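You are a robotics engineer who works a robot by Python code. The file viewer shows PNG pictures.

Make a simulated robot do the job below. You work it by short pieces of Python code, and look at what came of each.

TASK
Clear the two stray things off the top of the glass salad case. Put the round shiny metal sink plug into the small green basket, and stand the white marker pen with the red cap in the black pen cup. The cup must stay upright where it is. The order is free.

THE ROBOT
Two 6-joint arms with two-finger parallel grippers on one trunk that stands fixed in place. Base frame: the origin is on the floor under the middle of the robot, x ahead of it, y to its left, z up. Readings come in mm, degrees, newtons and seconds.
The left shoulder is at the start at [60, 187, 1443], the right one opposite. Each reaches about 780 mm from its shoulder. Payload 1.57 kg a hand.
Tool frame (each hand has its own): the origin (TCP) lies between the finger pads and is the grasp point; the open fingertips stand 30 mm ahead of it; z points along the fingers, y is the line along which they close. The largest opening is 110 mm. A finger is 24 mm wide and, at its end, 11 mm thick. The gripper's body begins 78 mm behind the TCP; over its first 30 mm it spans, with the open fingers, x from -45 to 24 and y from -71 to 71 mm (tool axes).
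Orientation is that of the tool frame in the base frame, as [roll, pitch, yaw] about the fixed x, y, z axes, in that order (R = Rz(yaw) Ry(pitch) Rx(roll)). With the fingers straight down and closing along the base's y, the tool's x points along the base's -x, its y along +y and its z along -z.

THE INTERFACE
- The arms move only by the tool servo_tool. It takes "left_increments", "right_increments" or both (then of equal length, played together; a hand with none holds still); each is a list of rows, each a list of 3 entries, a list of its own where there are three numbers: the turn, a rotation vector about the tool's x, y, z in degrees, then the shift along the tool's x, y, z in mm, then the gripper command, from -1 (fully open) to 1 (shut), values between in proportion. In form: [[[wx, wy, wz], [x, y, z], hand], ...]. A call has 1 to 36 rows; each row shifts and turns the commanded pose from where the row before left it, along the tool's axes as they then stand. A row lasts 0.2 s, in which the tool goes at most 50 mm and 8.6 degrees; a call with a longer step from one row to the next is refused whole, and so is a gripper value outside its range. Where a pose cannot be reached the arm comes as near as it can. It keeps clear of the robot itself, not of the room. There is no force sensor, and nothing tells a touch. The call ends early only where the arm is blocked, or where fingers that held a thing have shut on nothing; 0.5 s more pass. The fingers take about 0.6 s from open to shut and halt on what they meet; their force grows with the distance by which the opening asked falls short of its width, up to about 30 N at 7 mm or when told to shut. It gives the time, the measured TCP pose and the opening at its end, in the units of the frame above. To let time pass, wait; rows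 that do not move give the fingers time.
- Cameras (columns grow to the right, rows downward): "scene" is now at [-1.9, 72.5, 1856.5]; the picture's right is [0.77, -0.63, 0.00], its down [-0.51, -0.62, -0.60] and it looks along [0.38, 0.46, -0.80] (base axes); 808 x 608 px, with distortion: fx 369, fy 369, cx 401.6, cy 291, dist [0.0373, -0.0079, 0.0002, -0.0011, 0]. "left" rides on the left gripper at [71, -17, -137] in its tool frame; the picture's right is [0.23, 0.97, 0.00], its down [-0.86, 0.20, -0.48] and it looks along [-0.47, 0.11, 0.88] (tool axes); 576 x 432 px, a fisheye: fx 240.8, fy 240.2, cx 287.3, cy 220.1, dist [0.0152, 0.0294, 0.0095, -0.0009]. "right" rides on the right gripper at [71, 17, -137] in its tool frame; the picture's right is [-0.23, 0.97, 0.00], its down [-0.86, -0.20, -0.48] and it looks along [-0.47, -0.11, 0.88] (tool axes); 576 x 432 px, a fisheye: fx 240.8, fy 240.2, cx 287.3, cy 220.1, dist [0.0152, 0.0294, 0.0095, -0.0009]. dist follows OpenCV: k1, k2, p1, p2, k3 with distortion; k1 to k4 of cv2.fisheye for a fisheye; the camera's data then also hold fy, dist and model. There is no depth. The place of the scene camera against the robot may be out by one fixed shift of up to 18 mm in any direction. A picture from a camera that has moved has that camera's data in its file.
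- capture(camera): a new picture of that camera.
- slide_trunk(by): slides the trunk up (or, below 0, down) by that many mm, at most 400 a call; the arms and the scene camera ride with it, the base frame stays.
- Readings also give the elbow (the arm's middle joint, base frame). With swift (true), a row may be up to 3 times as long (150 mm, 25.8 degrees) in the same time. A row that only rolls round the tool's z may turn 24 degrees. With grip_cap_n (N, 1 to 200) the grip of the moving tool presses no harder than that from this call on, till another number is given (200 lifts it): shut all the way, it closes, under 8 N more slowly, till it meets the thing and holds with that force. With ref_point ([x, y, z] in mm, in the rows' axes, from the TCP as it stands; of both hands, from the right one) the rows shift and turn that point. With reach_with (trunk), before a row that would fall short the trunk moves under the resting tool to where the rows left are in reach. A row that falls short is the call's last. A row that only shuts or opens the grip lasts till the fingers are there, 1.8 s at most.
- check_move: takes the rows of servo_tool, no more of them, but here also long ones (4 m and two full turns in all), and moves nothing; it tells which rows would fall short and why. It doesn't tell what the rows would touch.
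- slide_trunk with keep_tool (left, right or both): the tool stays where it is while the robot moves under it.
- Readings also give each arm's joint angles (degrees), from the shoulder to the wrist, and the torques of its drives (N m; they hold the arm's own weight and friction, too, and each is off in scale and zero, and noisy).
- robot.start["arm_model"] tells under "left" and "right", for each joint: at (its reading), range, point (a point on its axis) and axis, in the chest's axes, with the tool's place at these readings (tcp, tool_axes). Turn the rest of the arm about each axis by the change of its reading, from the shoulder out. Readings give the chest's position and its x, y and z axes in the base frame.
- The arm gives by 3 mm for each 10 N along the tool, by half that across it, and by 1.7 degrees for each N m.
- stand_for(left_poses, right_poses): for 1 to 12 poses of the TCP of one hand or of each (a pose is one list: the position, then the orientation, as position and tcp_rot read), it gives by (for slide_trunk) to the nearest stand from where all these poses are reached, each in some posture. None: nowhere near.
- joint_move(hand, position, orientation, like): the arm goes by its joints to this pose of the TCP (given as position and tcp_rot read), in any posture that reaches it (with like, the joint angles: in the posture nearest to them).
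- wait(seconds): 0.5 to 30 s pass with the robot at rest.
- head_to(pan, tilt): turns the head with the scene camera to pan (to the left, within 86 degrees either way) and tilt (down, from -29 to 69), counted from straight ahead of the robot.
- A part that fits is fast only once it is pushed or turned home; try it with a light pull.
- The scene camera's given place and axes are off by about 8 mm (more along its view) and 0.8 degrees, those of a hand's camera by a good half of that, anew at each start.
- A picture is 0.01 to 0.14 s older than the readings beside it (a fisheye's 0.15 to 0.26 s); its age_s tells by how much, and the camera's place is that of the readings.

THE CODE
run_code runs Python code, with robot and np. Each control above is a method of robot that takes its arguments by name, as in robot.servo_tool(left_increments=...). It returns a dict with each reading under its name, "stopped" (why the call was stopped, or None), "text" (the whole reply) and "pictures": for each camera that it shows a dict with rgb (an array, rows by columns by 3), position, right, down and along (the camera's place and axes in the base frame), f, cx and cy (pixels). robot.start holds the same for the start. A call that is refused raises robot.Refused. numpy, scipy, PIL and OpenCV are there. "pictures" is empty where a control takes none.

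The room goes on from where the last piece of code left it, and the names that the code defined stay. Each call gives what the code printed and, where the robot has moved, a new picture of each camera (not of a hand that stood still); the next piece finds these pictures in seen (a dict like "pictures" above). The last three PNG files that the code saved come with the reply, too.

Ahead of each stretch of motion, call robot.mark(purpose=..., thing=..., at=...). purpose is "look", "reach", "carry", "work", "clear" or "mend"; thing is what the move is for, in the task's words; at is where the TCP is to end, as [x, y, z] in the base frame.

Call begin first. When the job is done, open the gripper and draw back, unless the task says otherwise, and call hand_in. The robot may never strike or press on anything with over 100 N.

Request:
begin()

```text
The code runs in /workdir/runs/start0.
time_s: 0.0
left_position: [284.4, 367.8, 1601.7]
left_tcp_rot: [-179.9, 0.0, -180.0]
left_width: 110.1
left_joint angles: [38.7, 5.9, 0.0, 63.0, 0.0, 111.1, -38.7]
left_joint torques: [-0.45, -5.76, -0.46, -3.8, 0.05, 0.07, -0.04]
left_elbow: [109.1, 225.7, 1721.8]
right_position: [277.7, 43.4, 1602.2]
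right_tcp_rot: [-179.9, 0.0, -179.9]
right_width: 109.9
right_joint angles: [-46.5, 13.8, 0.0, 52.3, 0.0, 113.9, 46.5]
right_joint torques: [0.28, -5.62, 0.23, -4.14, 0.0, 0.06, -0.08]
right_elbow: [128.7, -117.6, 1712.3]
trunk travel left (down, up): [-971.0, 19.0]
chest position: [0.9, 1.6, 1442.7]
chest axes: [[1.0, -0.0002, -0.0003], [0.0002, 1.0, -0.001], [0.0003, 0.001, 1.0]]
head pan, tilt: [50.8, 53.1]
at 0 s; pictures: scene, right, left
```

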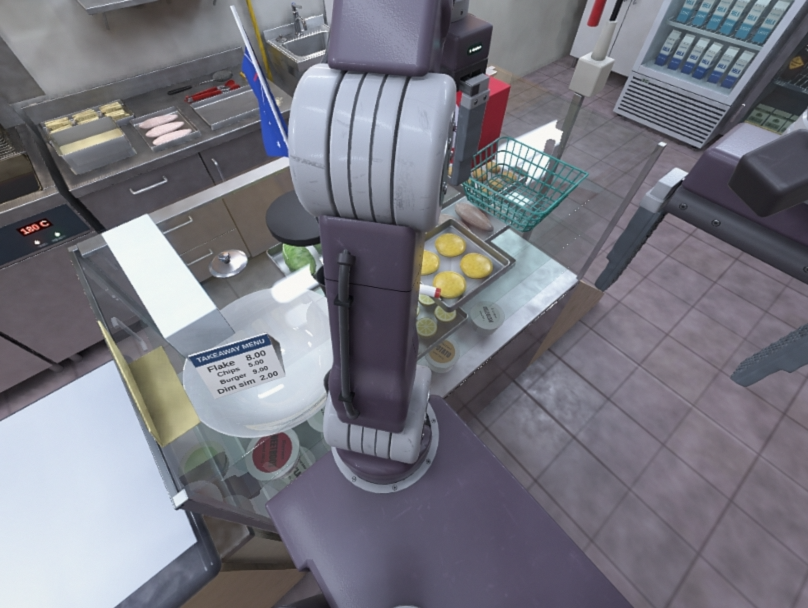

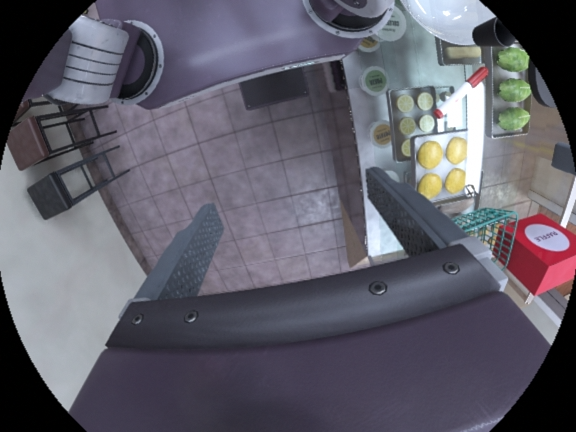

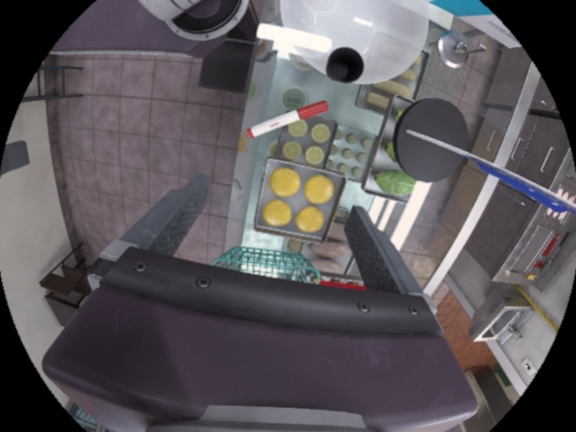

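```python
import cv2, json
from PIL import Image
S=robot.start
print(S.keys())
for k,p in S['pictures'].items():
    print(k,{a:b for a,b in p.items() if a!='rgb'})
    Image.fromarray(p['rgb']).resize((p['rgb'].shape[1]*2,p['rgb'].shape[0]*2),Image.LANCZOS).save(f'start_{k}.png')
print(S['arm_model'])
print(S['text'])
```

```text
dict_keys(['stopped', 'text', 'time_s', 'left_position', 'left_tcp_rot', 'left_width', 'left_joint angles', 'left_joint torques', 'left_elbow', 'right_position', 'right_tcp_rot', 'right_width', 'right_joint angles', 'right_joint torques', 'right_elbow', 'trunk travel left (down, up)', 'chest position', 'chest axes', 'head pan, tilt', 'pictures', 'arm_model'])
scene {'position': array([  -1.9,   72.5, 1856.5]), 'right': array([ 7.749e-01, -6.320e-01,  4.000e-04]), 'down': array([-0.5059, -0.6207, -0.599 ]), 'along': array([ 0.3789,  0.464 , -0.8008]), 'f': 369.0, 'cx': 401.6, 'cy': 291.0, 'fy': 369.0, 'dist': array([ 0.0373, -0.0079,  0.0002, -0.0011,  0.    ]), 'model': 'radial', 'age_s': 0.113}
right {'position': array([ 207.3,   62.1, 1738.3]), 'right': array([ 0.2284,  0.9736, -0.0024]), 'down': array([ 0.8554, -0.1994,  0.4781]), 'along': array([ 0.465 , -0.1112, -0.8783]), 'f': 240.8, 'cx': 287.3, 'cy': 220.1, 'fy': 240.2, 'dist': array([ 0.0152,  0.0294,  0.0095, -0.0009]), 'model': 'fisheye', 'age_s': 0.175}
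left {'position': array([ 210.9,  350.4, 1738.6]), 'right': array([-0.2266,  0.974 , -0.001 ]), 'down': array([0.856 , 0.1997, 0.4768]), 'along': array([ 0.4646,  0.1072, -0.8789]), 'f': 240.8, 'cx': 287.3, 'cy': 220.1, 'fy': 240.2, 'dist': array([ 0.0152,  0.0294,  0.0095, -0.0009]), 'model': 'fisheye', 'age_s': 0.24}
{'left': {'at': [38.66, 5.92, 0.0, 63.02, 0.0, 111.06, -38.67], 'range': [[-129.0, 129.0], [-18.0, 155.0], [0.0, 0.0], [2.0, 147.0], [-164.0, 164.0], [-55.0, 115.0], [-172.0, 172.0]], 'point': [[59.6, 186.0, -99.5], [59.6, 185.9, 0.5], [66.5, 191.3, 85.8], [108.5, 224.7, 281.3], [157.7, 264.1, 341.4], [282.2, 363.6, 403.0], [282.2, 363.7, 333.0]], 'axis': [[-0.0003, -0.001, 1.0], [-0.6247, 0.7808, 0.0006], [0.0, 0.0, 0.0], [-0.6247, 0.7808, 0.0006], [-0.7286, -0.5826, -0.3601], [-0.6247, 0.7808, 0.0007], [-0.0003, -0.0011, 1.0]], 'slides': [False, False, False, False, False, False, False], 'tcp': [282.2, 363.9, 160.0], 'tool_axes': [[-1.0, 0.0002, -0.0003], [0.0002, 1.0, 0.0011], [0.0003, 0.0011, -1.0]]}, 'right': {'at': [-46.52, 13.76, 0.0, 52.32, 0.0, 113.92, 46.51], 'range': [[-129.0, 129.0], [-18.0, 155.0], [0.0, 0.0], [2.0, 147.0], [-164.0, 164.0], [-55.0, 115.0], [-172.0, 172.0]], 'point': [[59.6, -188.8, -99.8], [59.6, -188.9, 0.2], [73.6, -174.2, 83.4], [128.6, -116.3, 269.8], [169.8, -72.9, 333.0], [277.3, 40.4, 402.4], [277.3, 40.5, 332.4]], 'axis': [[0.0003, 0.001, -1.0], [-0.7256, 0.6882, 0.0005], [0.0, 0.0, 0.0], [-0.7256, 0.6882, 0.0005], [0.6289, 0.6628, 0.4063], [-0.7255, 0.6882, 0.0005], [0.0004, 0.0011, -1.0]], 'slides': [False, False, False, False, False, False, False], 'tcp': [277.4, 40.6, 159.4], 'tool_axes': [[-1.0, -0.0002, -0.0004], [-0.0002, 1.0, 0.0011], [0.0004, 0.0011, -1.0]]}}
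time_s: 0.0
left_position: [284.4, 367.8, 1601.7]
left_tcp_rot: [-179.9, 0.0, -180.0]
left_width: 110.1
left_joint angles: [38.7, 5.9, 0.0, 63.0, 0.0, 111.1, -38.7]
left_joint torques: [-0.45, -5.76, -0.46, -3.8, 0.05, 0.07, -0.04]
left_elbow: [109.1, 225.7, 1721.8]
right_position: [277.7, 43.4, 1602.2]
right_tcp_rot: [-179.9, 0.0, -179.9]
right_width: 109.9
right_joint angles: [-46.5, 13.8, 0.0, 52.3, 0.0, 113.9, 46.5]
right_joint torques: [0.28, -5.62, 0.23, -4.14, 0.0, 0.06, -0.08]
right_elbow: [128.7, -117.6, 1712.3]
trunk travel left (down, up): [-971.0, 19.0]
chest position: [0.9, 1.6, 1442.7]
chest axes: [[1.0, -0.0002, -0.0003], [0.0002, 1.0, -0.001], [0.0003, 0.001, 1.0]]
head pan, tilt: [50.8, 53.1]
at 0 s; pictures: start_scene.png, start_right.png, start_left.png
```

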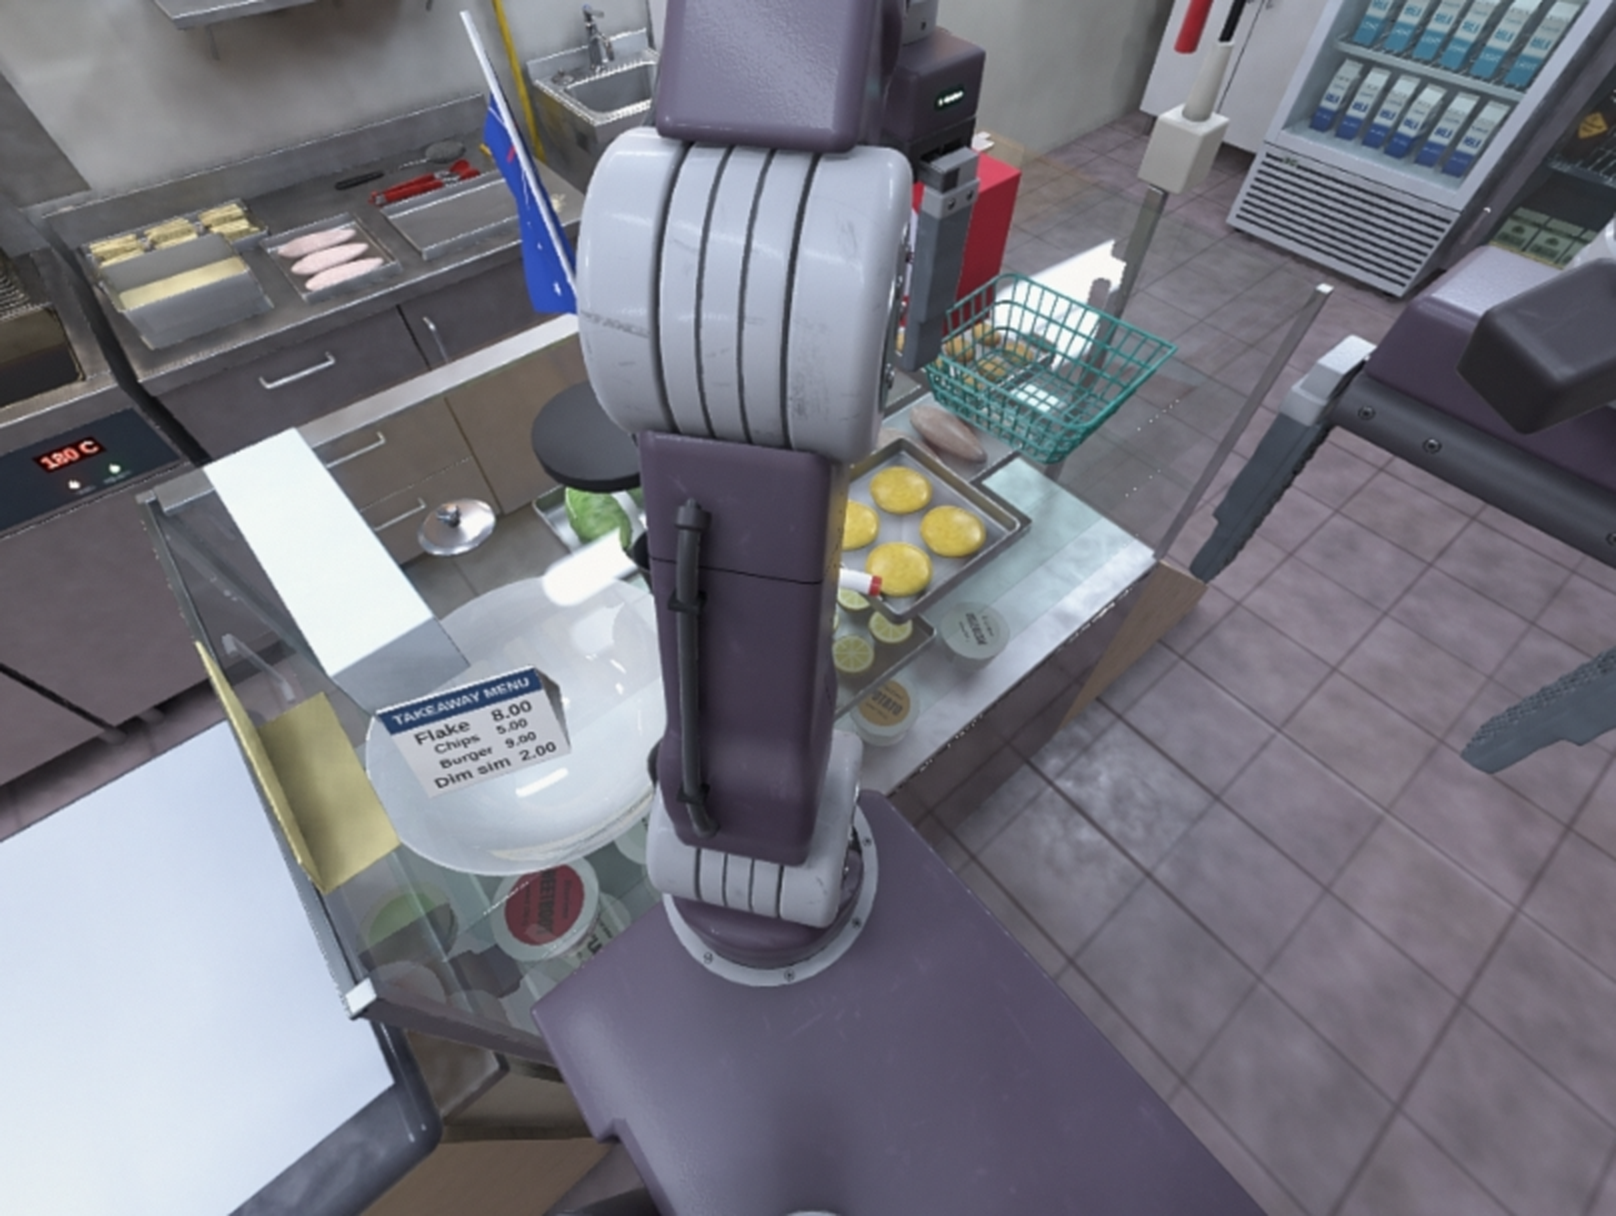

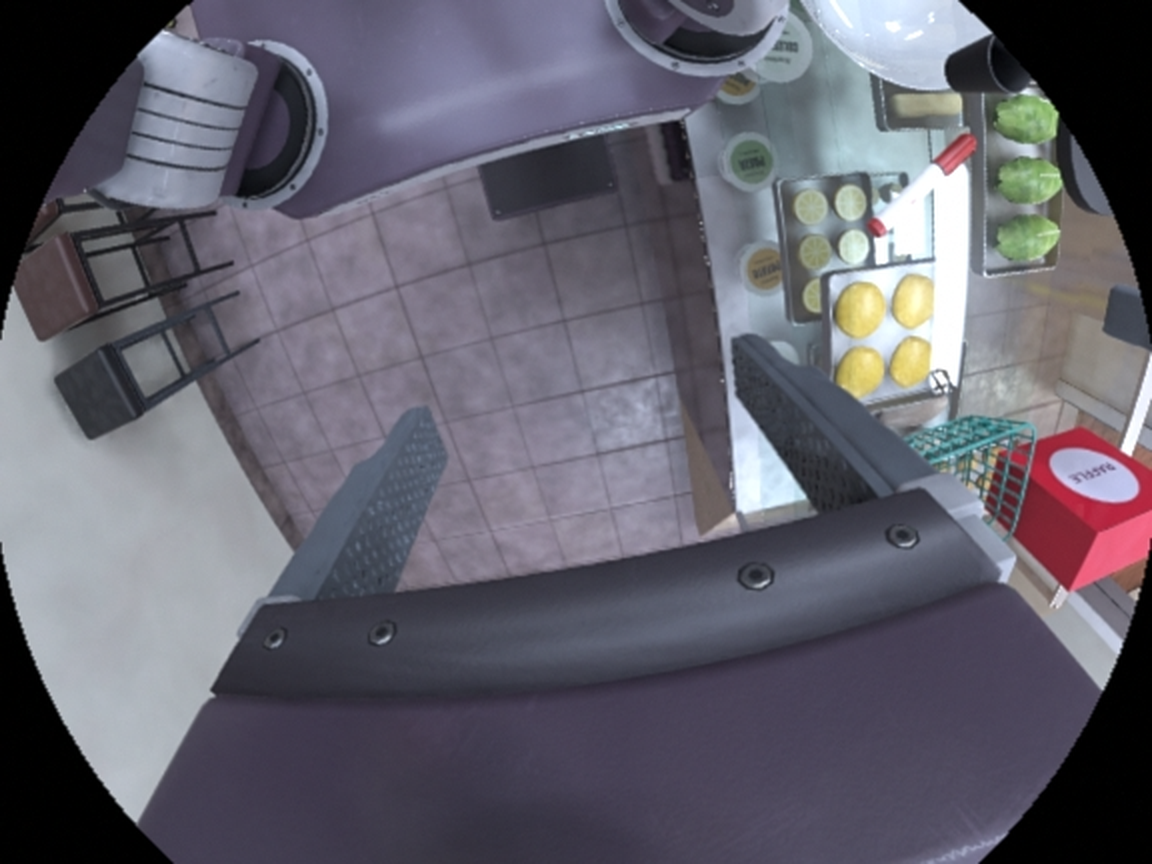

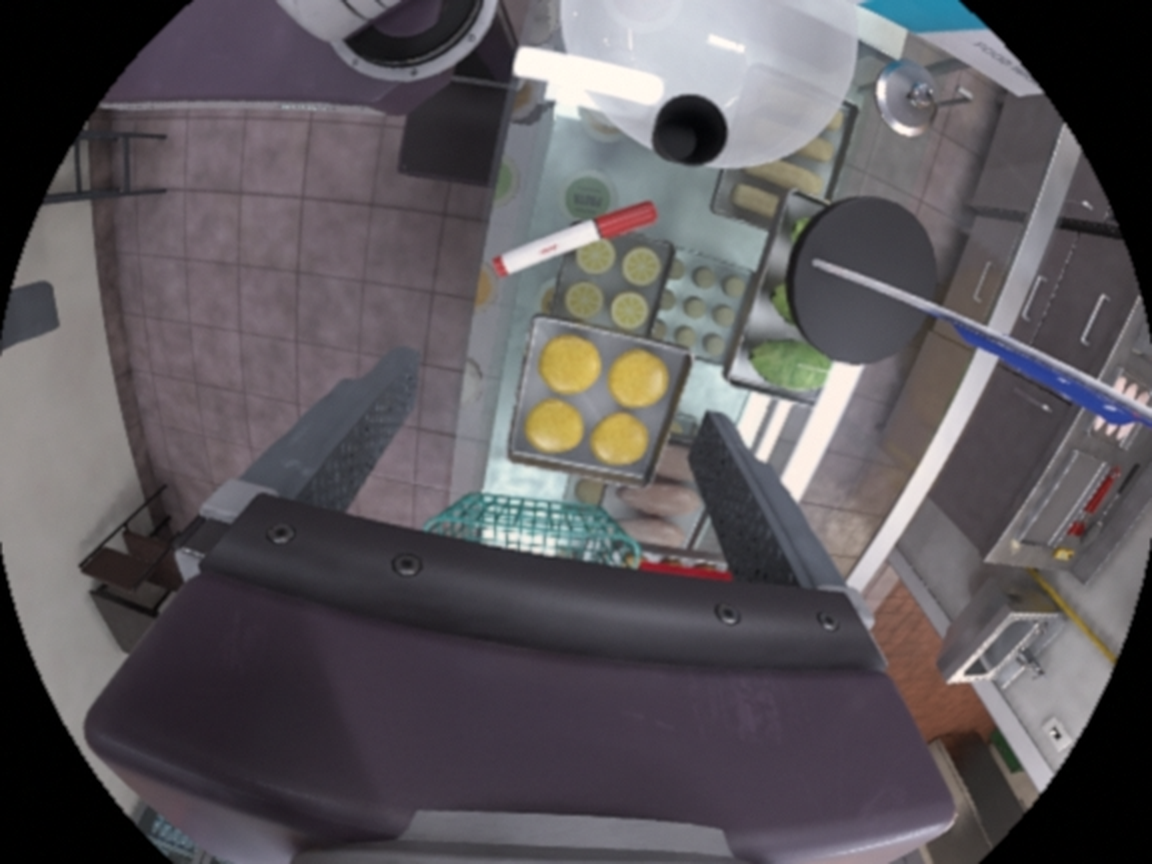

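```python
from scipy.spatial.transform import Rotation as Rot
def Kof(p): return np.array([[p['f'],0,p['cx']],[0,p['fy'],p['cy']],[0,0,1.]])
def Rof(p): return np.array([p['right'],p['down'],p['along']],float).T
def ray(p,uv):
    pts=np.array(uv,float).reshape(1,1,2)
    if p['model']=='fisheye':
        x=(uv[0]-p['cx'])/p['f']; y=(uv[1]-p['cy'])/p['fy']; td=np.hypot(x,y); k=p['dist']; t=td
        for i in range(20):
            f=t*(1+k[0]*t**2+k[1]*t**4+k[2]*t**6+k[3]*t**8)-td
            t-=f/(1+3*k[0]*t**2+5*k[1]*t**4+7*k[2]*t**6+9*k[3]*t**8)
        d=np.array([np.sin(t)*x/td,np.sin(t)*y/td,np.cos(t)])
    else:
        n=cv2.undistortPoints(pts,Kof(p),np.array(p['dist'])).ravel(); d=np.array([n[0],n[1],1])
    d=Rof(p)@d
    return np.array(p['position'],float),d/np.linalg.norm(d)
def proj(p,X):
    X=np.atleast_2d(np.array(X,float)); c=(X-np.array(p['position']))@Rof(p)
    if p['model']=='fisheye':
        r=np.hypot(c[:,0],c[:,1]); t=np.arctan2(r,c[:,2]); k=p['dist']
        td=t*(1+k[0]*t**2+k[1]*t**4+k[2]*t**6+k[3]*t**8)
        return np.c_[p['cx']+p['f']*td*c[:,0]/r,p['cy']+p['fy']*td*c[:,1]/r]
    return cv2.projectPoints(c,np.zeros(3),np.zeros(3),Kof(p),np.array(p['dist']))[0].reshape(-1,2)
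def tri(*obs):
    A=np.zeros((3,3));b=np.zeros(3);rs=[]
    for p,uv in obs:
        o,d=ray(p,uv);M=np.eye(3)-np.outer(d,d);A+=M;b+=M@o;rs.append((o,M))
    X=np.linalg.solve(A,b)
    return X.round(1),[round(float(np.linalg.norm(M@(X-o))),1) for o,M in rs]
def onz(p,uv,z):
    o,d=ray(p,uv);return (o+d*(z-o[2])/d[2]).round(1)
def crop(p,box,s,name,pts=None,grid=True):
    x0,y0,x1,y1=box
    im=cv2.resize(p['rgb'][y0:y1,x0:x1],None,fx=s,fy=s,interpolation=cv2.INTER_CUBIC)
    im=np.ascontiguousarray(im)
    if grid:
        st=10 if s>=6 else 20
        for x in range((x0//st+1)*st,x1,st):
            X=int((x-x0+.5)*s);cv2.line(im,(X,0),(X,8),(255,255,0),1);cv2.putText(im,str(x),(X-12,20),0,.35,(255,255,0),1)
        for y in range((y0//st+1)*st,y1,st):
            Y=int((y-y0+.5)*s);cv2.line(im,(0,Y),(8,Y),(255,255,0),1);cv2.putText(im,str(y),(10,Y+4),0,.35,(255,255,0),1)
    if pts is not None:
        for u,v in proj(p,pts):
            cv2.circle(im,(int((u-x0+.5)*s),int((v-y0+.5)*s)),1,(0,255,0),-1)
    Image.fromarray(im).save(name)
P0=S['pictures'];sc,ri,le=P0['scene'],P0['right'],P0['left']
print('tail',tri((le,(249,133)),(ri,(438,113.5))),tri((le,(249,133)),(ri,(438,113.5)),(sc,(438,292))))
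print('cap',tri((le,(327,105)),(ri,(485.5,71.5))))
print('plug',tri((le,(461,47)),(sc,(225.5,256.5))))
print('cup',tri((le,(345,65)),(ri,(506,31))))
crop(le,(230,10,500,190),5,'a.png');crop(ri,(420,0,576,130),8,'b.png');crop(sc,(170,170,350,320),7,'c.png')
```

```text
tail (array([ 268.7,  304.1, 1366.6]), [3.9, 3.9]) (array([ 268.1,  305.7, 1374.6]), [3.2, 7.3, 6.3])
cap (array([ 201.2,  408.6, 1369.3]), [2.4, 2.4])
plug (array([  37.4,  590.2, 1382.1]), [3.3, 3.3])
cup (array([ 143. ,  410. , 1417.1]), [3.8, 3.8])
at 0 s; pictures: a.png, b.png, c.png
```

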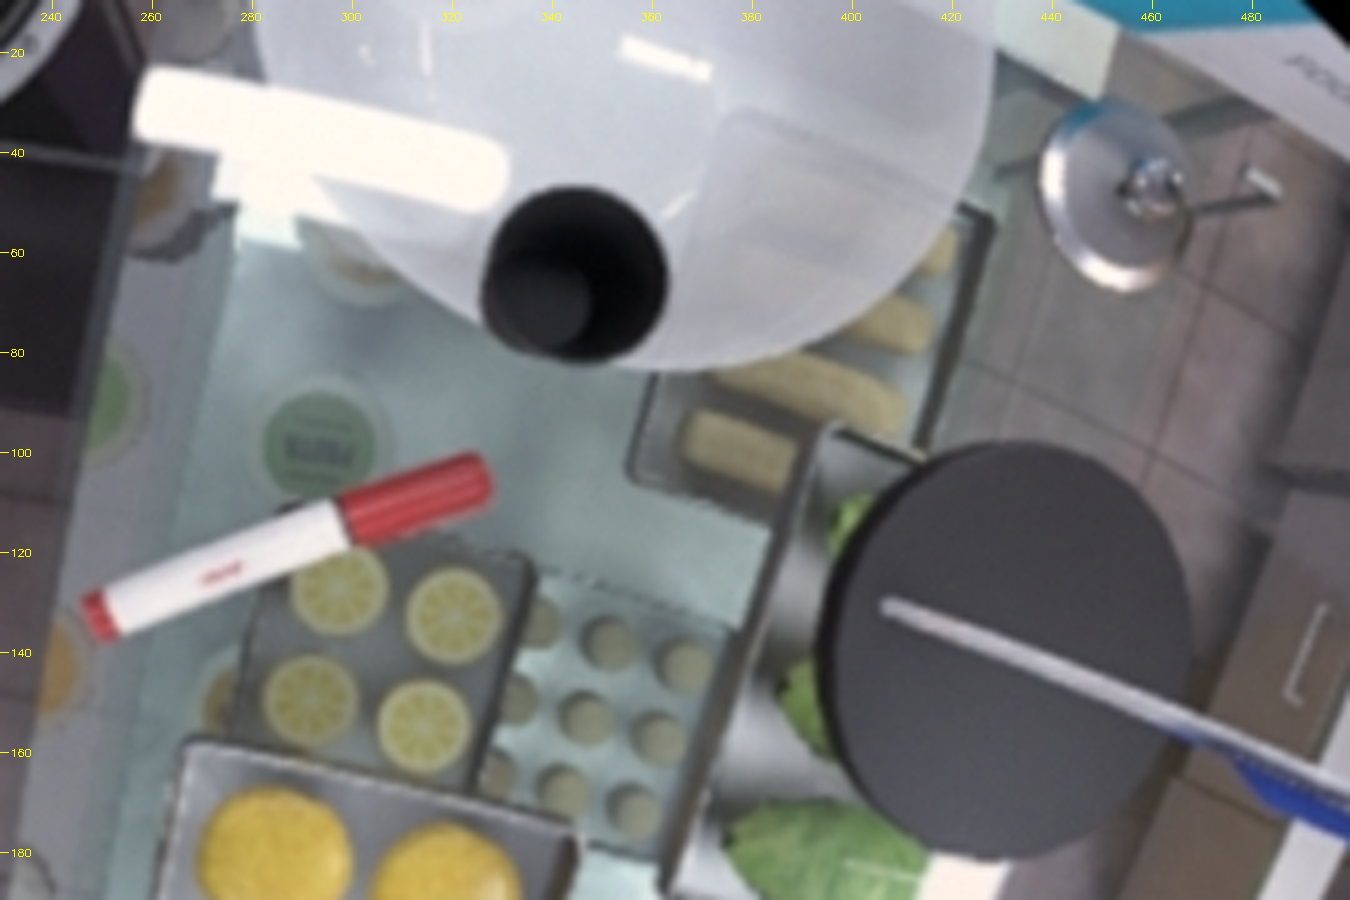

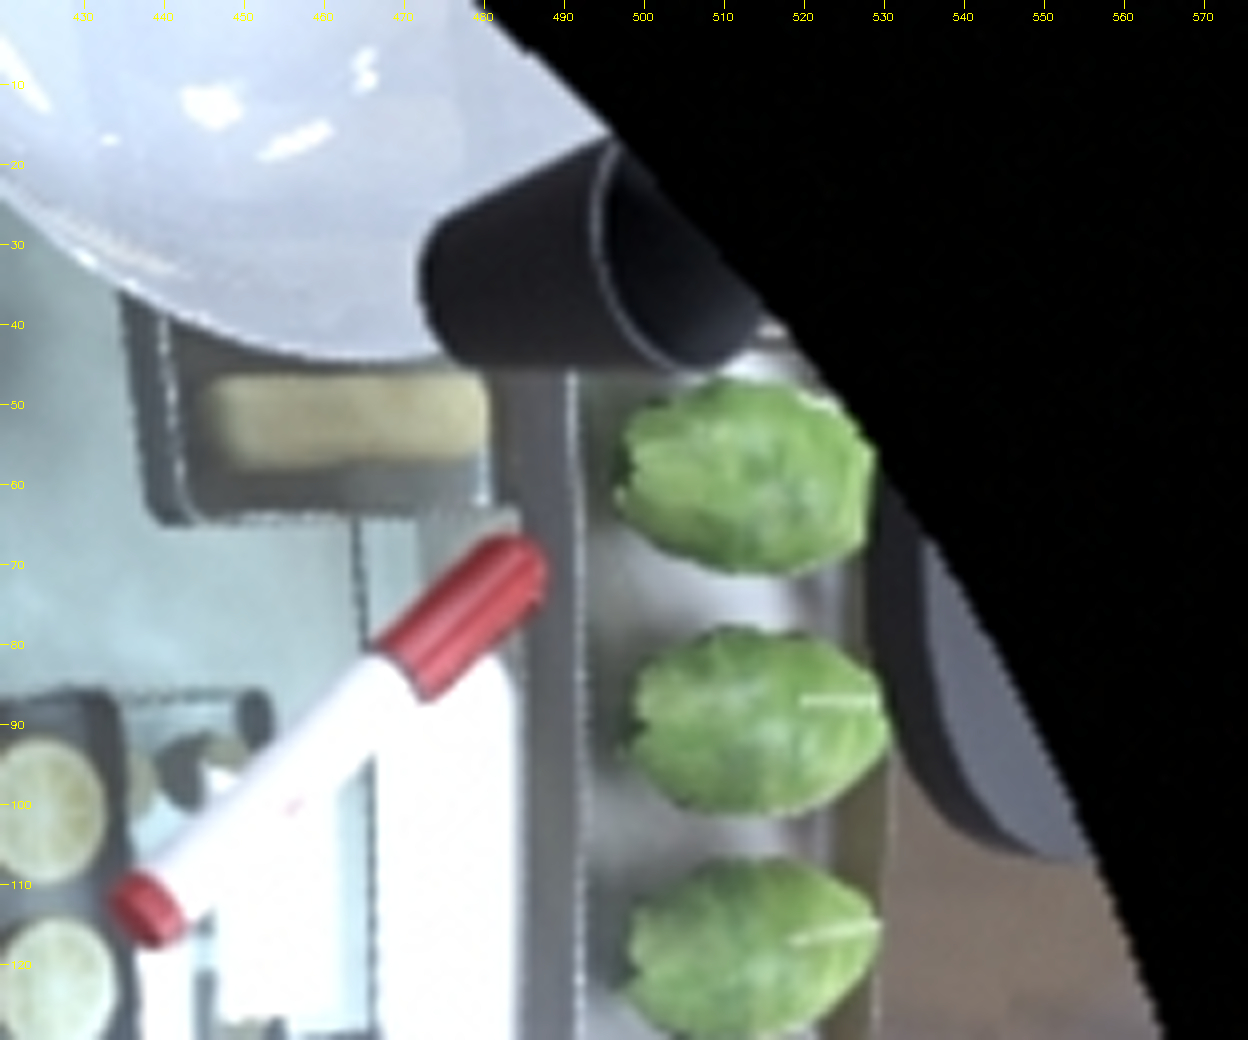

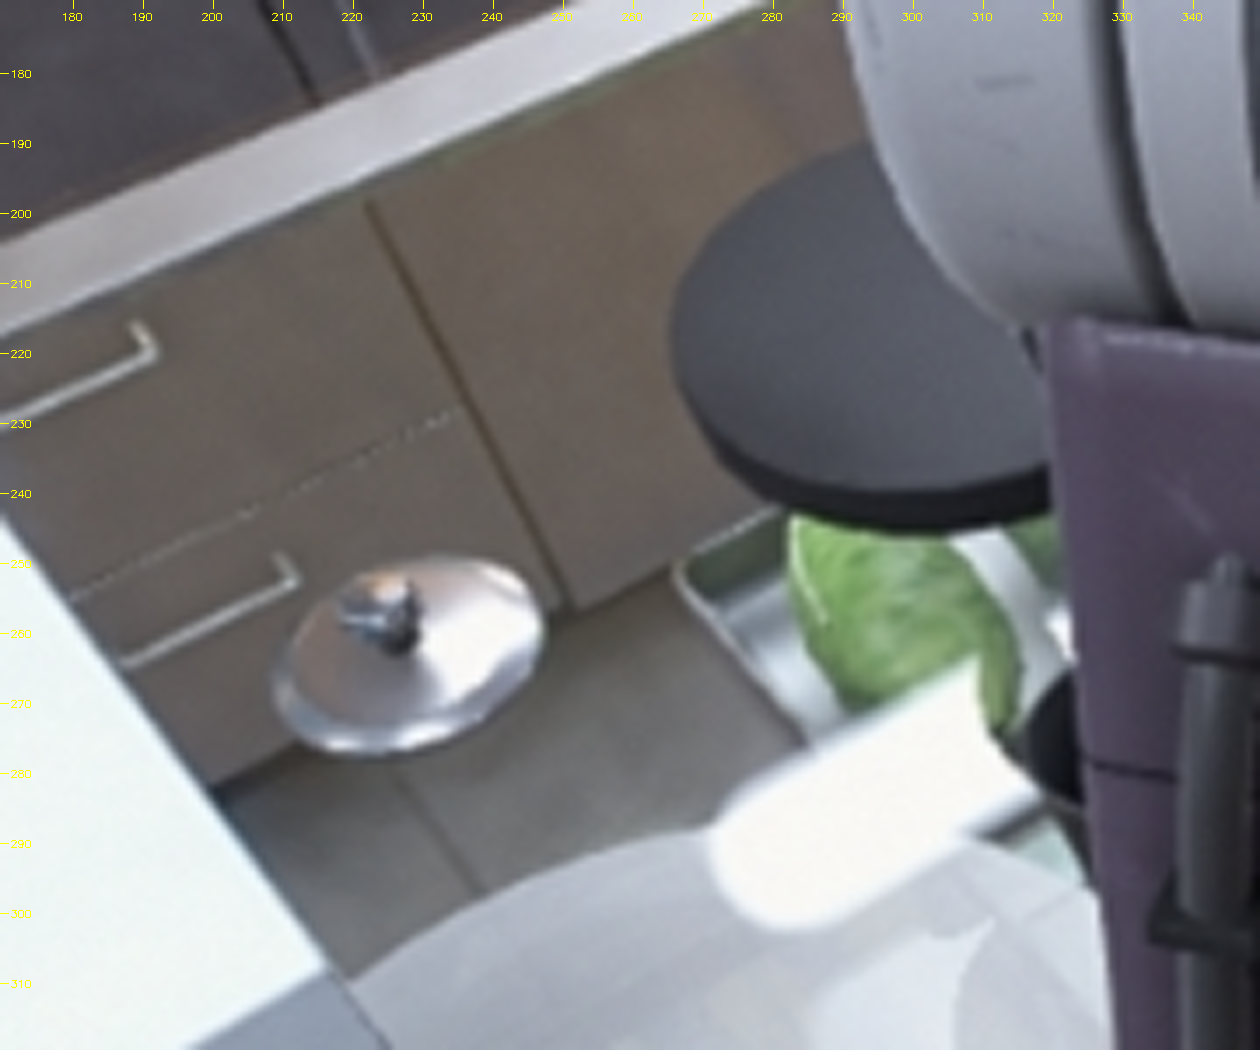

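```python
crop(sc,(420,50,680,260),5,'a.png');crop(sc,(50,180,330,460),4,'b.png');crop(le,(400,0,576,240),5,'c.png')
zt=1358
for n,uv in dict(flagbase=(407,131),fb_l=(393,140),fb_r=(468,140),plugc=(453,48.5),cupb=(339,69)).items(): print(n,onz(le,uv,zt+(12 if 'f' in n else 0)))
for n,uv in dict(plug=(228,263),pl=(208.5,267),pr=(247.5,259),fl=(265,218)).items(): print(n,onz(sc,uv,zt+5))
print('box',[onz(sc,uv,zt) for uv in [(184,357),(234,333),(214,398),(285,375)]])
print('basket',[onz(sc,uv,zt) for uv in [(525,231),(467,195),(500,165),(561,201)]])
```

```text
flagbase [ 202.7  545.9 1370. ]
fb_l [ 224.6  527.2 1370. ]
fb_r [ 173.9  672.3 1370. ]
plugc [  38.1  588.5 1358. ]
cupb [ 144.   413.7 1358. ]
plug [  34.5  598.2 1363. ]
pl [   4.9  610.4 1363. ]
pr [  64.9  585.7 1363. ]
fl [ 137.9  663.5 1363. ]
box [array([ -90.2,  469.4, 1358. ]), array([ -17.3,  461.9, 1358. ]), array([ -81.2,  381.8, 1358. ]), array([   9.4,  350.4, 1358. ])]
basket [array([ 507.5,  323.3, 1358. ]), array([ 498.,  469., 1358.]), array([ 629.2,  495.7, 1358. ]), array([ 632.1,  333.4, 1358. ])]
at 0 s; pictures: a.png, b.png, c.png
```

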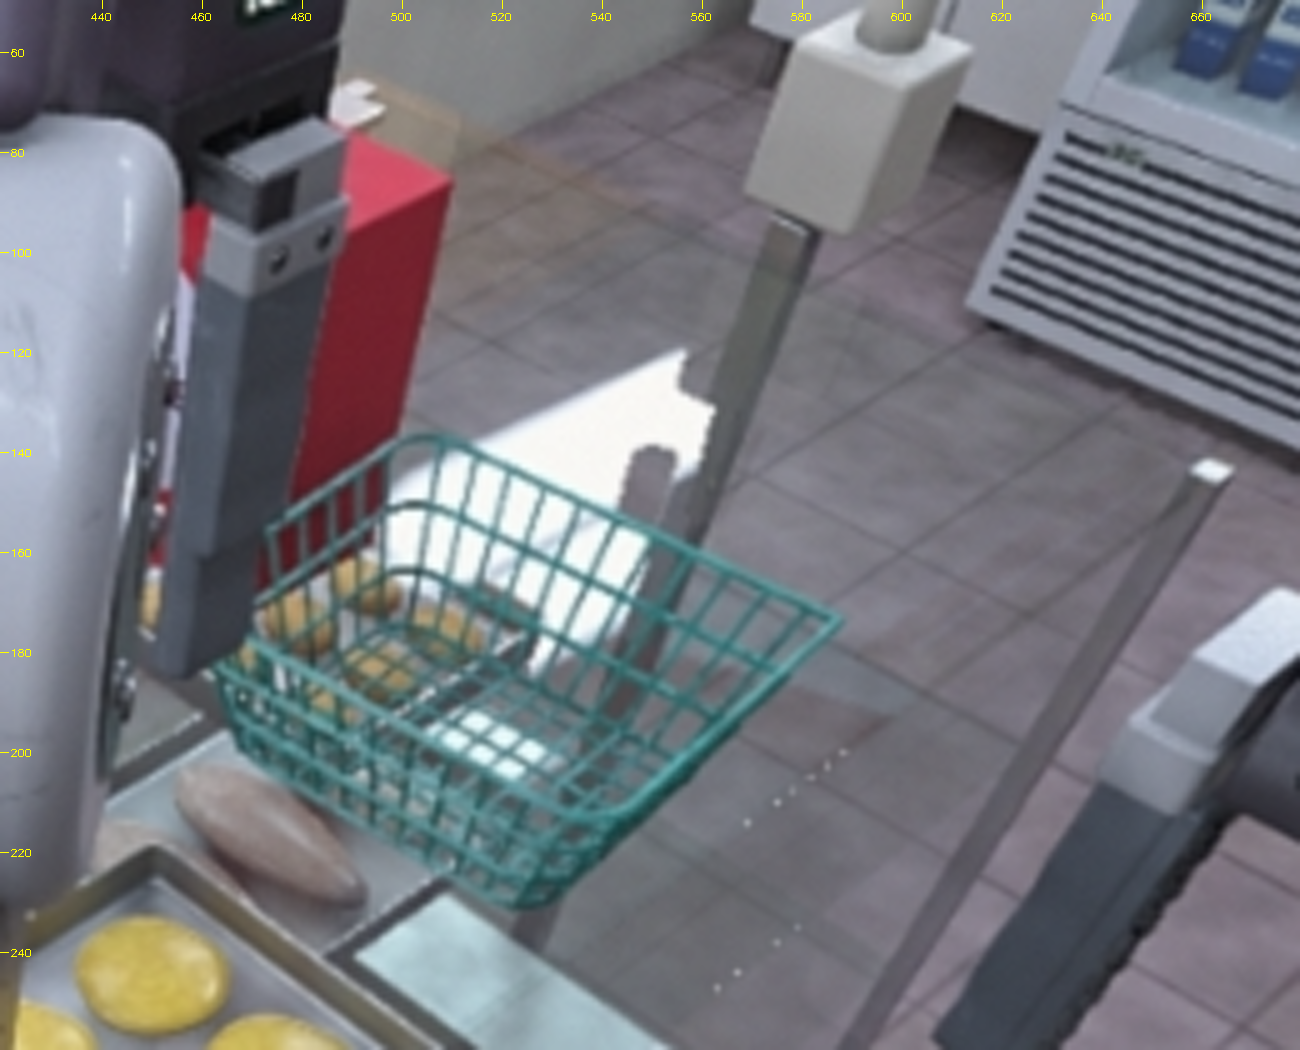

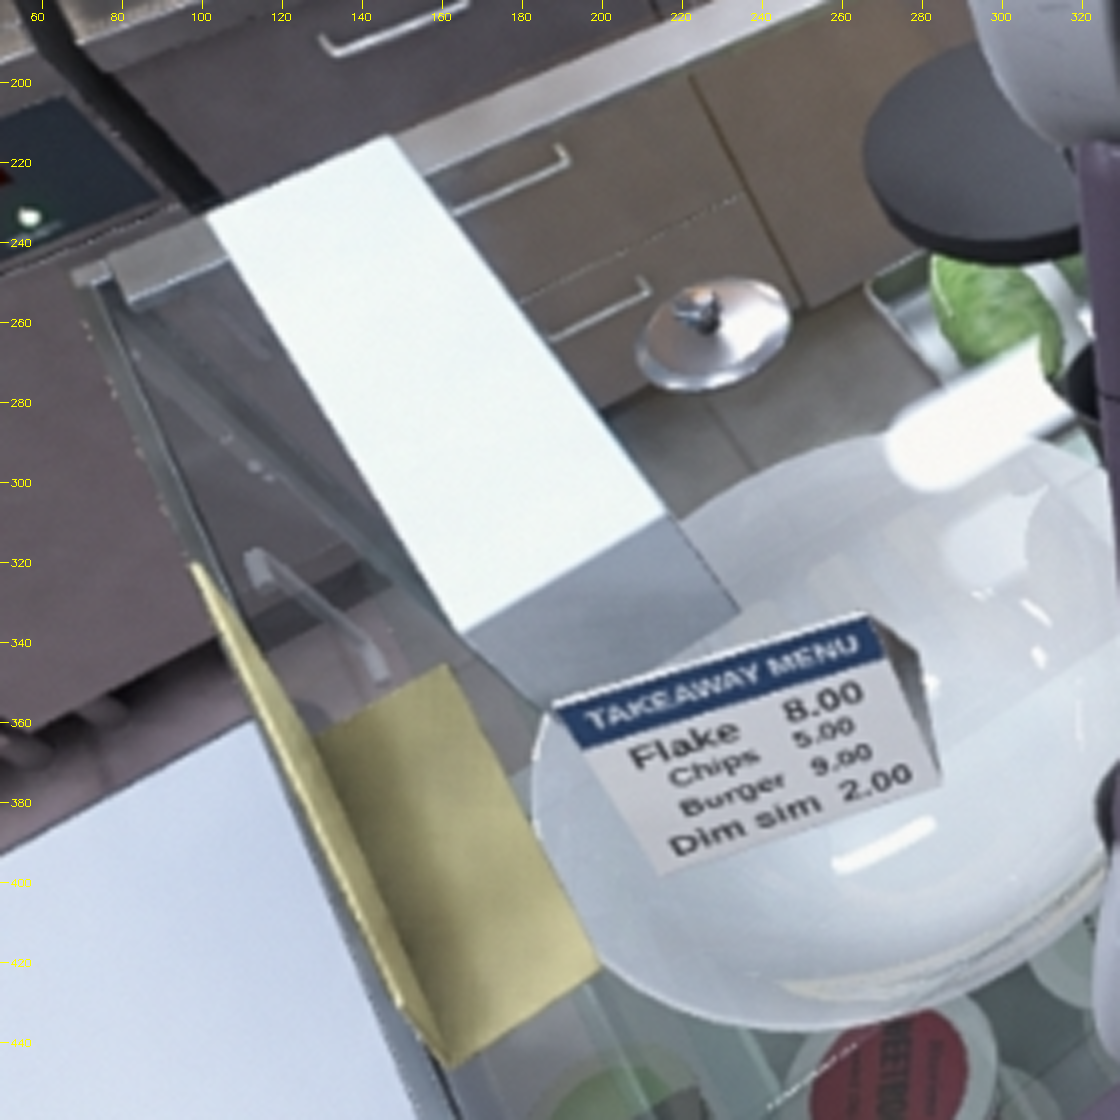

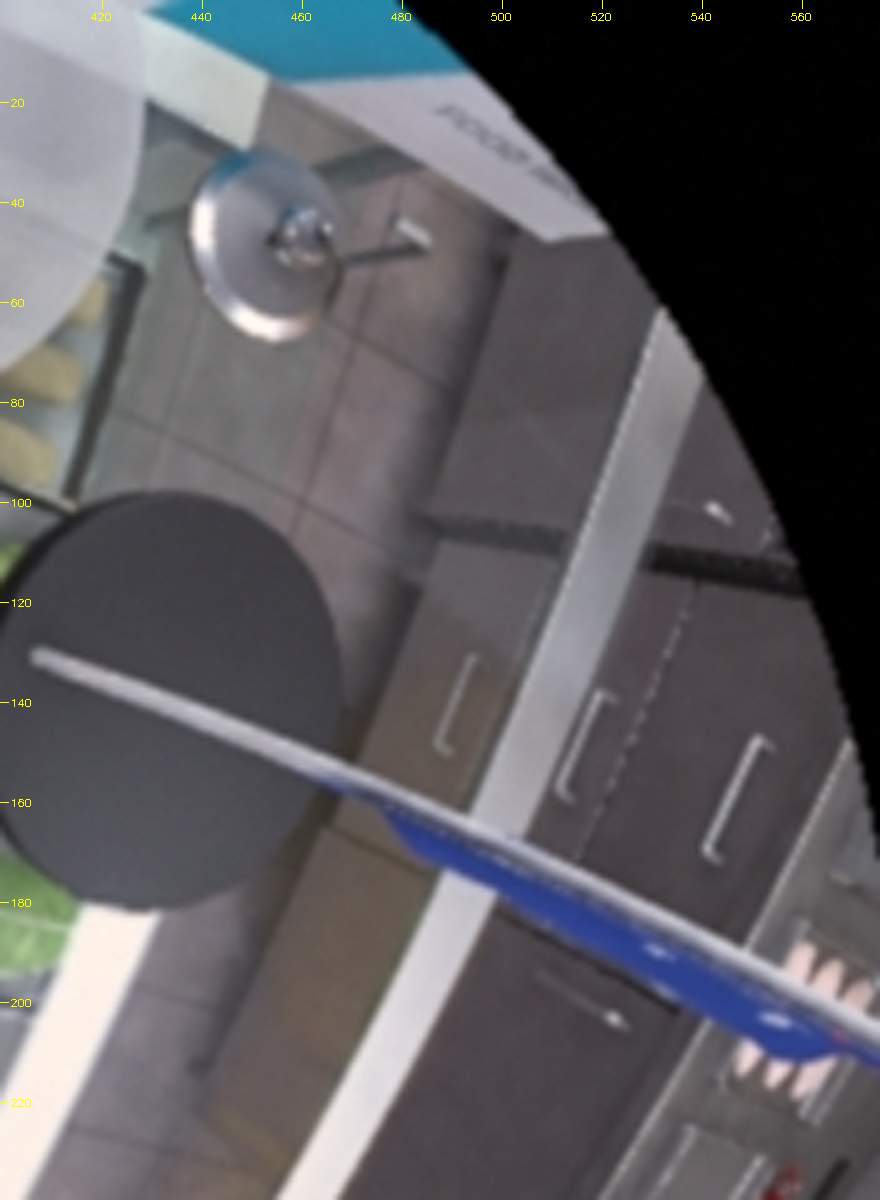

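```python
from scipy.interpolate import CubicSpline, PchipInterpolator
from scipy.spatial.transform import Slerp, RotationSpline
from scipy.optimize import least_squares
AM=S['arm_model']['left']
def fk(q,chest=None):
    chest=np.array(S['chest position']) if chest is None else np.array(chest)
    R=np.eye(3);t=np.zeros(3);pts=[]
    for i in range(7):
        a=np.array(AM['axis'][i]);p=np.array(AM['point'][i]);pts.append(R@p+t+chest)
        if np.linalg.norm(a)<.5: continue
        Ri=Rot.from_rotvec(a/np.linalg.norm(a)*np.radians(q[i]-AM['at'][i])).as_matrix()
        t=t+R@(p-Ri@p);R=R@Ri
    return R@np.array(AM['tcp'])+t+chest,R@np.array(AM['tool_axes']).T,np.array(pts)
def ik(p,R,q0):
    def f(x):
        q=np.insert(x,2,0);pp,RR,_=fk(q)
        return np.r_[pp-p,200*Rot.from_matrix(RR.T@R).as_rotvec()]
    r=least_squares(f,np.delete(np.array(q0,float),2));return np.insert(r.x,2,0).round(1),round(float(np.linalg.norm(r.fun)),1)
def RR(rpy): return Rot.from_euler('xyz',rpy,degrees=True).as_matrix()
def down(yaw,tilt=0): return RR([180,0,yaw])@Rot.from_euler('y',tilt,degrees=True).as_matrix()
def g_of(w): return float(np.clip(1-2*w/110,-1,1))
last=S
def pose(r=None):
    r=last if r is None else r
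    return np.array(r['left_position'],float),RR(r['left_tcp_rot'])
def plan(way,g0,g1,v=32,w=6.5,start=None,gspan=(0,1)):
    p0,R0=pose() if start is None else start
    Ps=np.array([p0]+[np.array(a,float) for a,b in way]);Rs=Rot.from_matrix([R0]+[b for a,b in way])
    d=[max(np.linalg.norm(Ps[i+1]-Ps[i])/v,np.degrees((Rs[i].inv()*Rs[i+1]).magnitude())/w,1e-3) for i in range(len(way))]
    s=np.r_[0,np.cumsum(d)]
    cs=PchipInterpolator(s,Ps);sl=Slerp(s,Rs)
    n=int(np.ceil(s[-1]+1.5));wt=np.minimum(np.minimum(np.arange(n)+1,n-np.arange(n))/2.6,1)
    ss=np.clip(np.r_[0,np.cumsum(wt)]/wt.sum()*s[-1],0,s[-1])
    Pp=cs(ss);Rp=sl(ss);rows=[]
    for i in range(n):
        f=np.clip(((i+1)/n-gspan[0])/(gspan[1]-gspan[0]),0,1)
        rows.append([np.degrees((Rp[i].inv()*Rp[i+1]).as_rotvec()).round(4).tolist(),Rp[i].inv().apply(Pp[i+1]-Pp[i]).round(3).tolist(),float(g0+(g1-g0)*f)])
    return rows,Pp,Rp
log=[]
def go(rows,**k):
    global last
    last=robot.servo_tool(left_increments=rows,**k);log.append(last)
    print({a:last[a] for a in ['stopped','time_s','left_position','left_tcp_rot','left_width','left_joint angles','left_joint torques','chest position']},list(last['pictures']))
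    return last
def show(Pp,Rp,q=None,st=2):
    q=last['left_joint angles'] if q is None else q
    for i in range(len(Pp)):
        q,e=ik(Pp[i],Rp[i].as_matrix(),q)
        if i%st==0 or i==len(Pp)-1: print(Pp[i].round(),q,e,'wrist',fk(q)[2][5].round())
o,d=ray(sc,(232,5));t=(546-o[1])/d[1];print('flag top',o+t*d)
for h in (50,60,70): print(h,[onz(sc,uv,zt+h) for uv in [(216,307),(147,213),(101,233),(165,338)]])
D=down(180)
rows,Pp,Rp=plan([((170,395,1550),D),((78,455,1525),D),((42,535,1500),D),((37,588,1475),D)],-1,g_of(90))
show(Pp,Rp);print(np.linalg.norm(Pp[:,:2]-[203,546],axis=1).round())
print(robot.check_move(left_increments=rows)['text'])
```

```text
flag top [ 159.51646603  546.         1721.10193122]
50 [array([ -17.4,  480.5, 1408. ]), array([ -28.9,  749.2, 1408. ]), array([-103.1,  744.6, 1408. ]), array([ -90.7,  474.3, 1408. ])]
60 [array([ -17. ,  471.4, 1418. ]), array([ -28.3,  734.1, 1418. ]), array([-100.8,  729.6, 1418. ]), array([ -88.7,  465.4, 1418. ])]
70 [array([ -16.7,  462.3, 1428. ]), array([ -27.7,  719. , 1428. ]), array([ -98.6,  714.6, 1428. ]), array([ -86.7,  456.4, 1428. ])]
[ 284.  368. 1602.] [ 3.900e+01  6.500e+00  0.000e+00  6.260e+01  1.000e-01  1.111e+02
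 -3.890e+01] 0.0 wrist [ 285.  369. 1844.]
[ 251.  372. 1584.] [ 4.420e+01 -4.000e-01  0.000e+00  7.520e+01  1.000e-01  1.052e+02
 -4.410e+01] 0.0 wrist [ 251.  372. 1828.]
[ 194.  387. 1559.] [ 56.1  -7.3   0.   88.7   0.   98.7 -56.1] 0.0 wrist [ 194.  387. 1802.]
[ 138.  409. 1541.] [ 70.6  -9.2   0.   94.6   0.   94.7 -70.6] 0.0 wrist [ 139.  409. 1784.]
[  86.  446. 1528.] [ 84.3  -4.7   0.   93.2  -0.   91.6 -84.3] 0.0 wrist [  86.  446. 1771.]
[  54.  496. 1512.] [ 91.2   4.9   0.   85.9  -0.   89.3 -91.2] 0.0 wrist [  54.  497. 1755.]
[  39.  555. 1492.] [ 93.3  17.2   0.   74.1  -0.   88.8 -93.3] 0.0 wrist [  39.  555. 1734.]
[  37.  588. 1475.] [ 93.3  24.7   0.   66.4  -0.   89.  -93.3] 0.0 wrist [  37.  588. 1718.]
[196. 191. 181. 169. 160. 154. 151. 152. 154. 155. 157. 161. 164. 169.
 171.]
every row is in reach
at 0 s; pictures: scene
```

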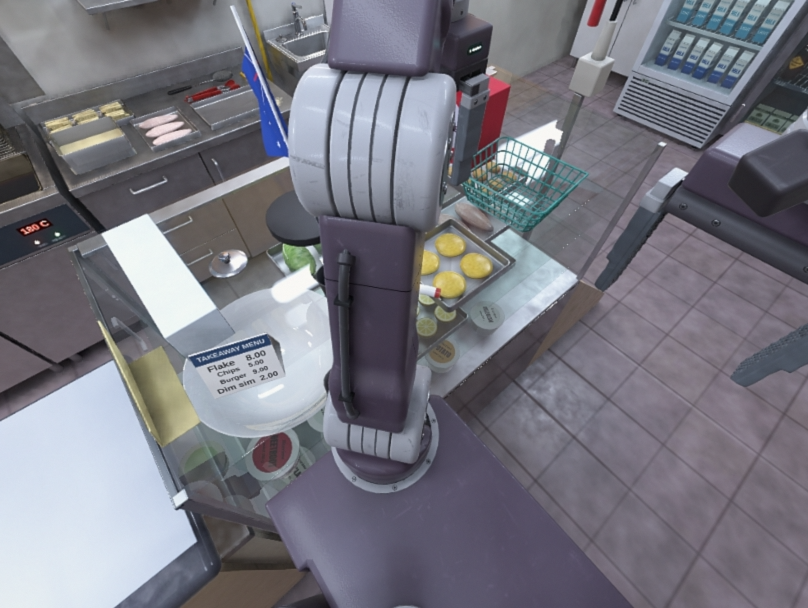

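```python
np.set_printoptions(suppress=True,linewidth=160)
o,d1=ray(le,(407,131));_,d2=ray(le,(572,205));n=np.cross(d1,d2)
for uv in [(232,5),(262,80),(287,140)]:
    os_,d=ray(sc,uv);print((os_+d*((o-os_)@n)/(d@n)).round())
```

```text
[ 200.  666. 1687.]
[ 201.  639. 1606.]
[ 202.  608. 1528.]
at 0 s; pictures: none, as the robot has not moved
```

```python
robot.mark(purpose='reach',thing='sink plug',at=[37,590,1392])
rows,Pp,Rp=plan([((175,410,1560),D),((88,475,1527),D),((47,545,1498),D),((37,588,1470),D)],-1,g_of(90))
r1=go(rows)
```

```text
{'stopped': None, 'time_s': 4.0, 'left_position': [35.3, 587.2, 1471.2], 'left_tcp_rot': [180.0, -0.1, 179.9], 'left_width': 90.1, 'left_joint angles': [93.6, 23.4, 0.0, 68.8, 0.0, 87.6, -93.7], 'left_joint torques': [-0.81, -9.28, -0.38, -4.52, 0.04, 0.02, 0.0], 'chest position': [-0.5, 2.6, 1442.0]} []
at 4 s; pictures: scene, left
```

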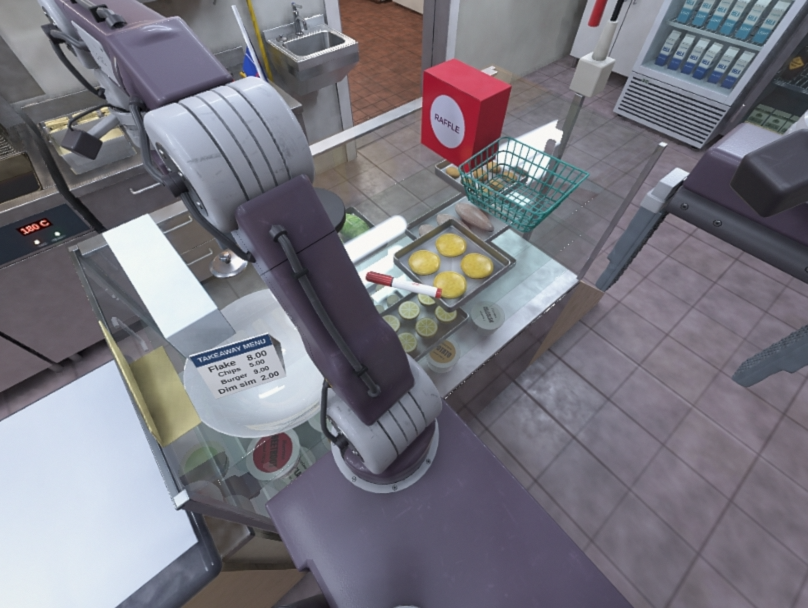

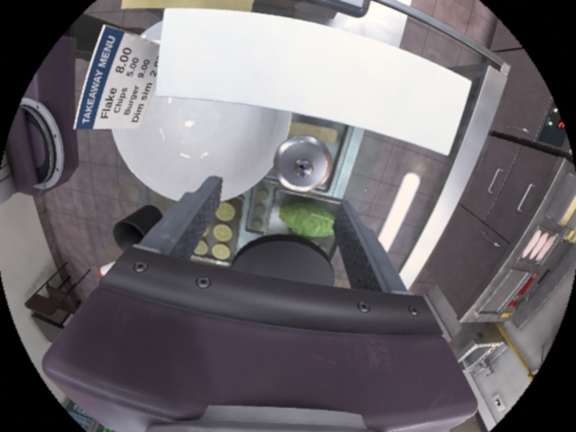

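```python
P1=dict(seen);le1=P1['left'];sc1=P1['scene']
print({a:b for a,b in le1.items() if a!='rgb'})
crop(le1,(260,120,350,210),12,'a.png');crop(le,(425,15,485,80),16,'b.png');crop(le1,(90,160,380,290),5,'c.png')
print(tri((le,(453,48.5)),(le1,(303.5,164))),tri((le,(461,47)),(le1,(303.5,168))))
```

```text
{'position': array([ -37.6,  570.7, 1608.2]), 'right': array([-0.2246,  0.9745,  0.0016]), 'down': array([0.8552, 0.1964, 0.4798]), 'along': array([ 0.4672,  0.1092, -0.8774]), 'f': 240.8, 'cx': 287.3, 'cy': 220.1, 'fy': 240.2, 'dist': array([ 0.0152,  0.0294,  0.0095, -0.0009]), 'model': 'fisheye', 'age_s': 0.233}
(array([  29.2,  604.3, 1336.1]), [2.2, 2.2]) (array([  28.8,  603.7, 1358. ]), [0.9, 0.9])
at 4 s; pictures: a.png, b.png, c.png
```

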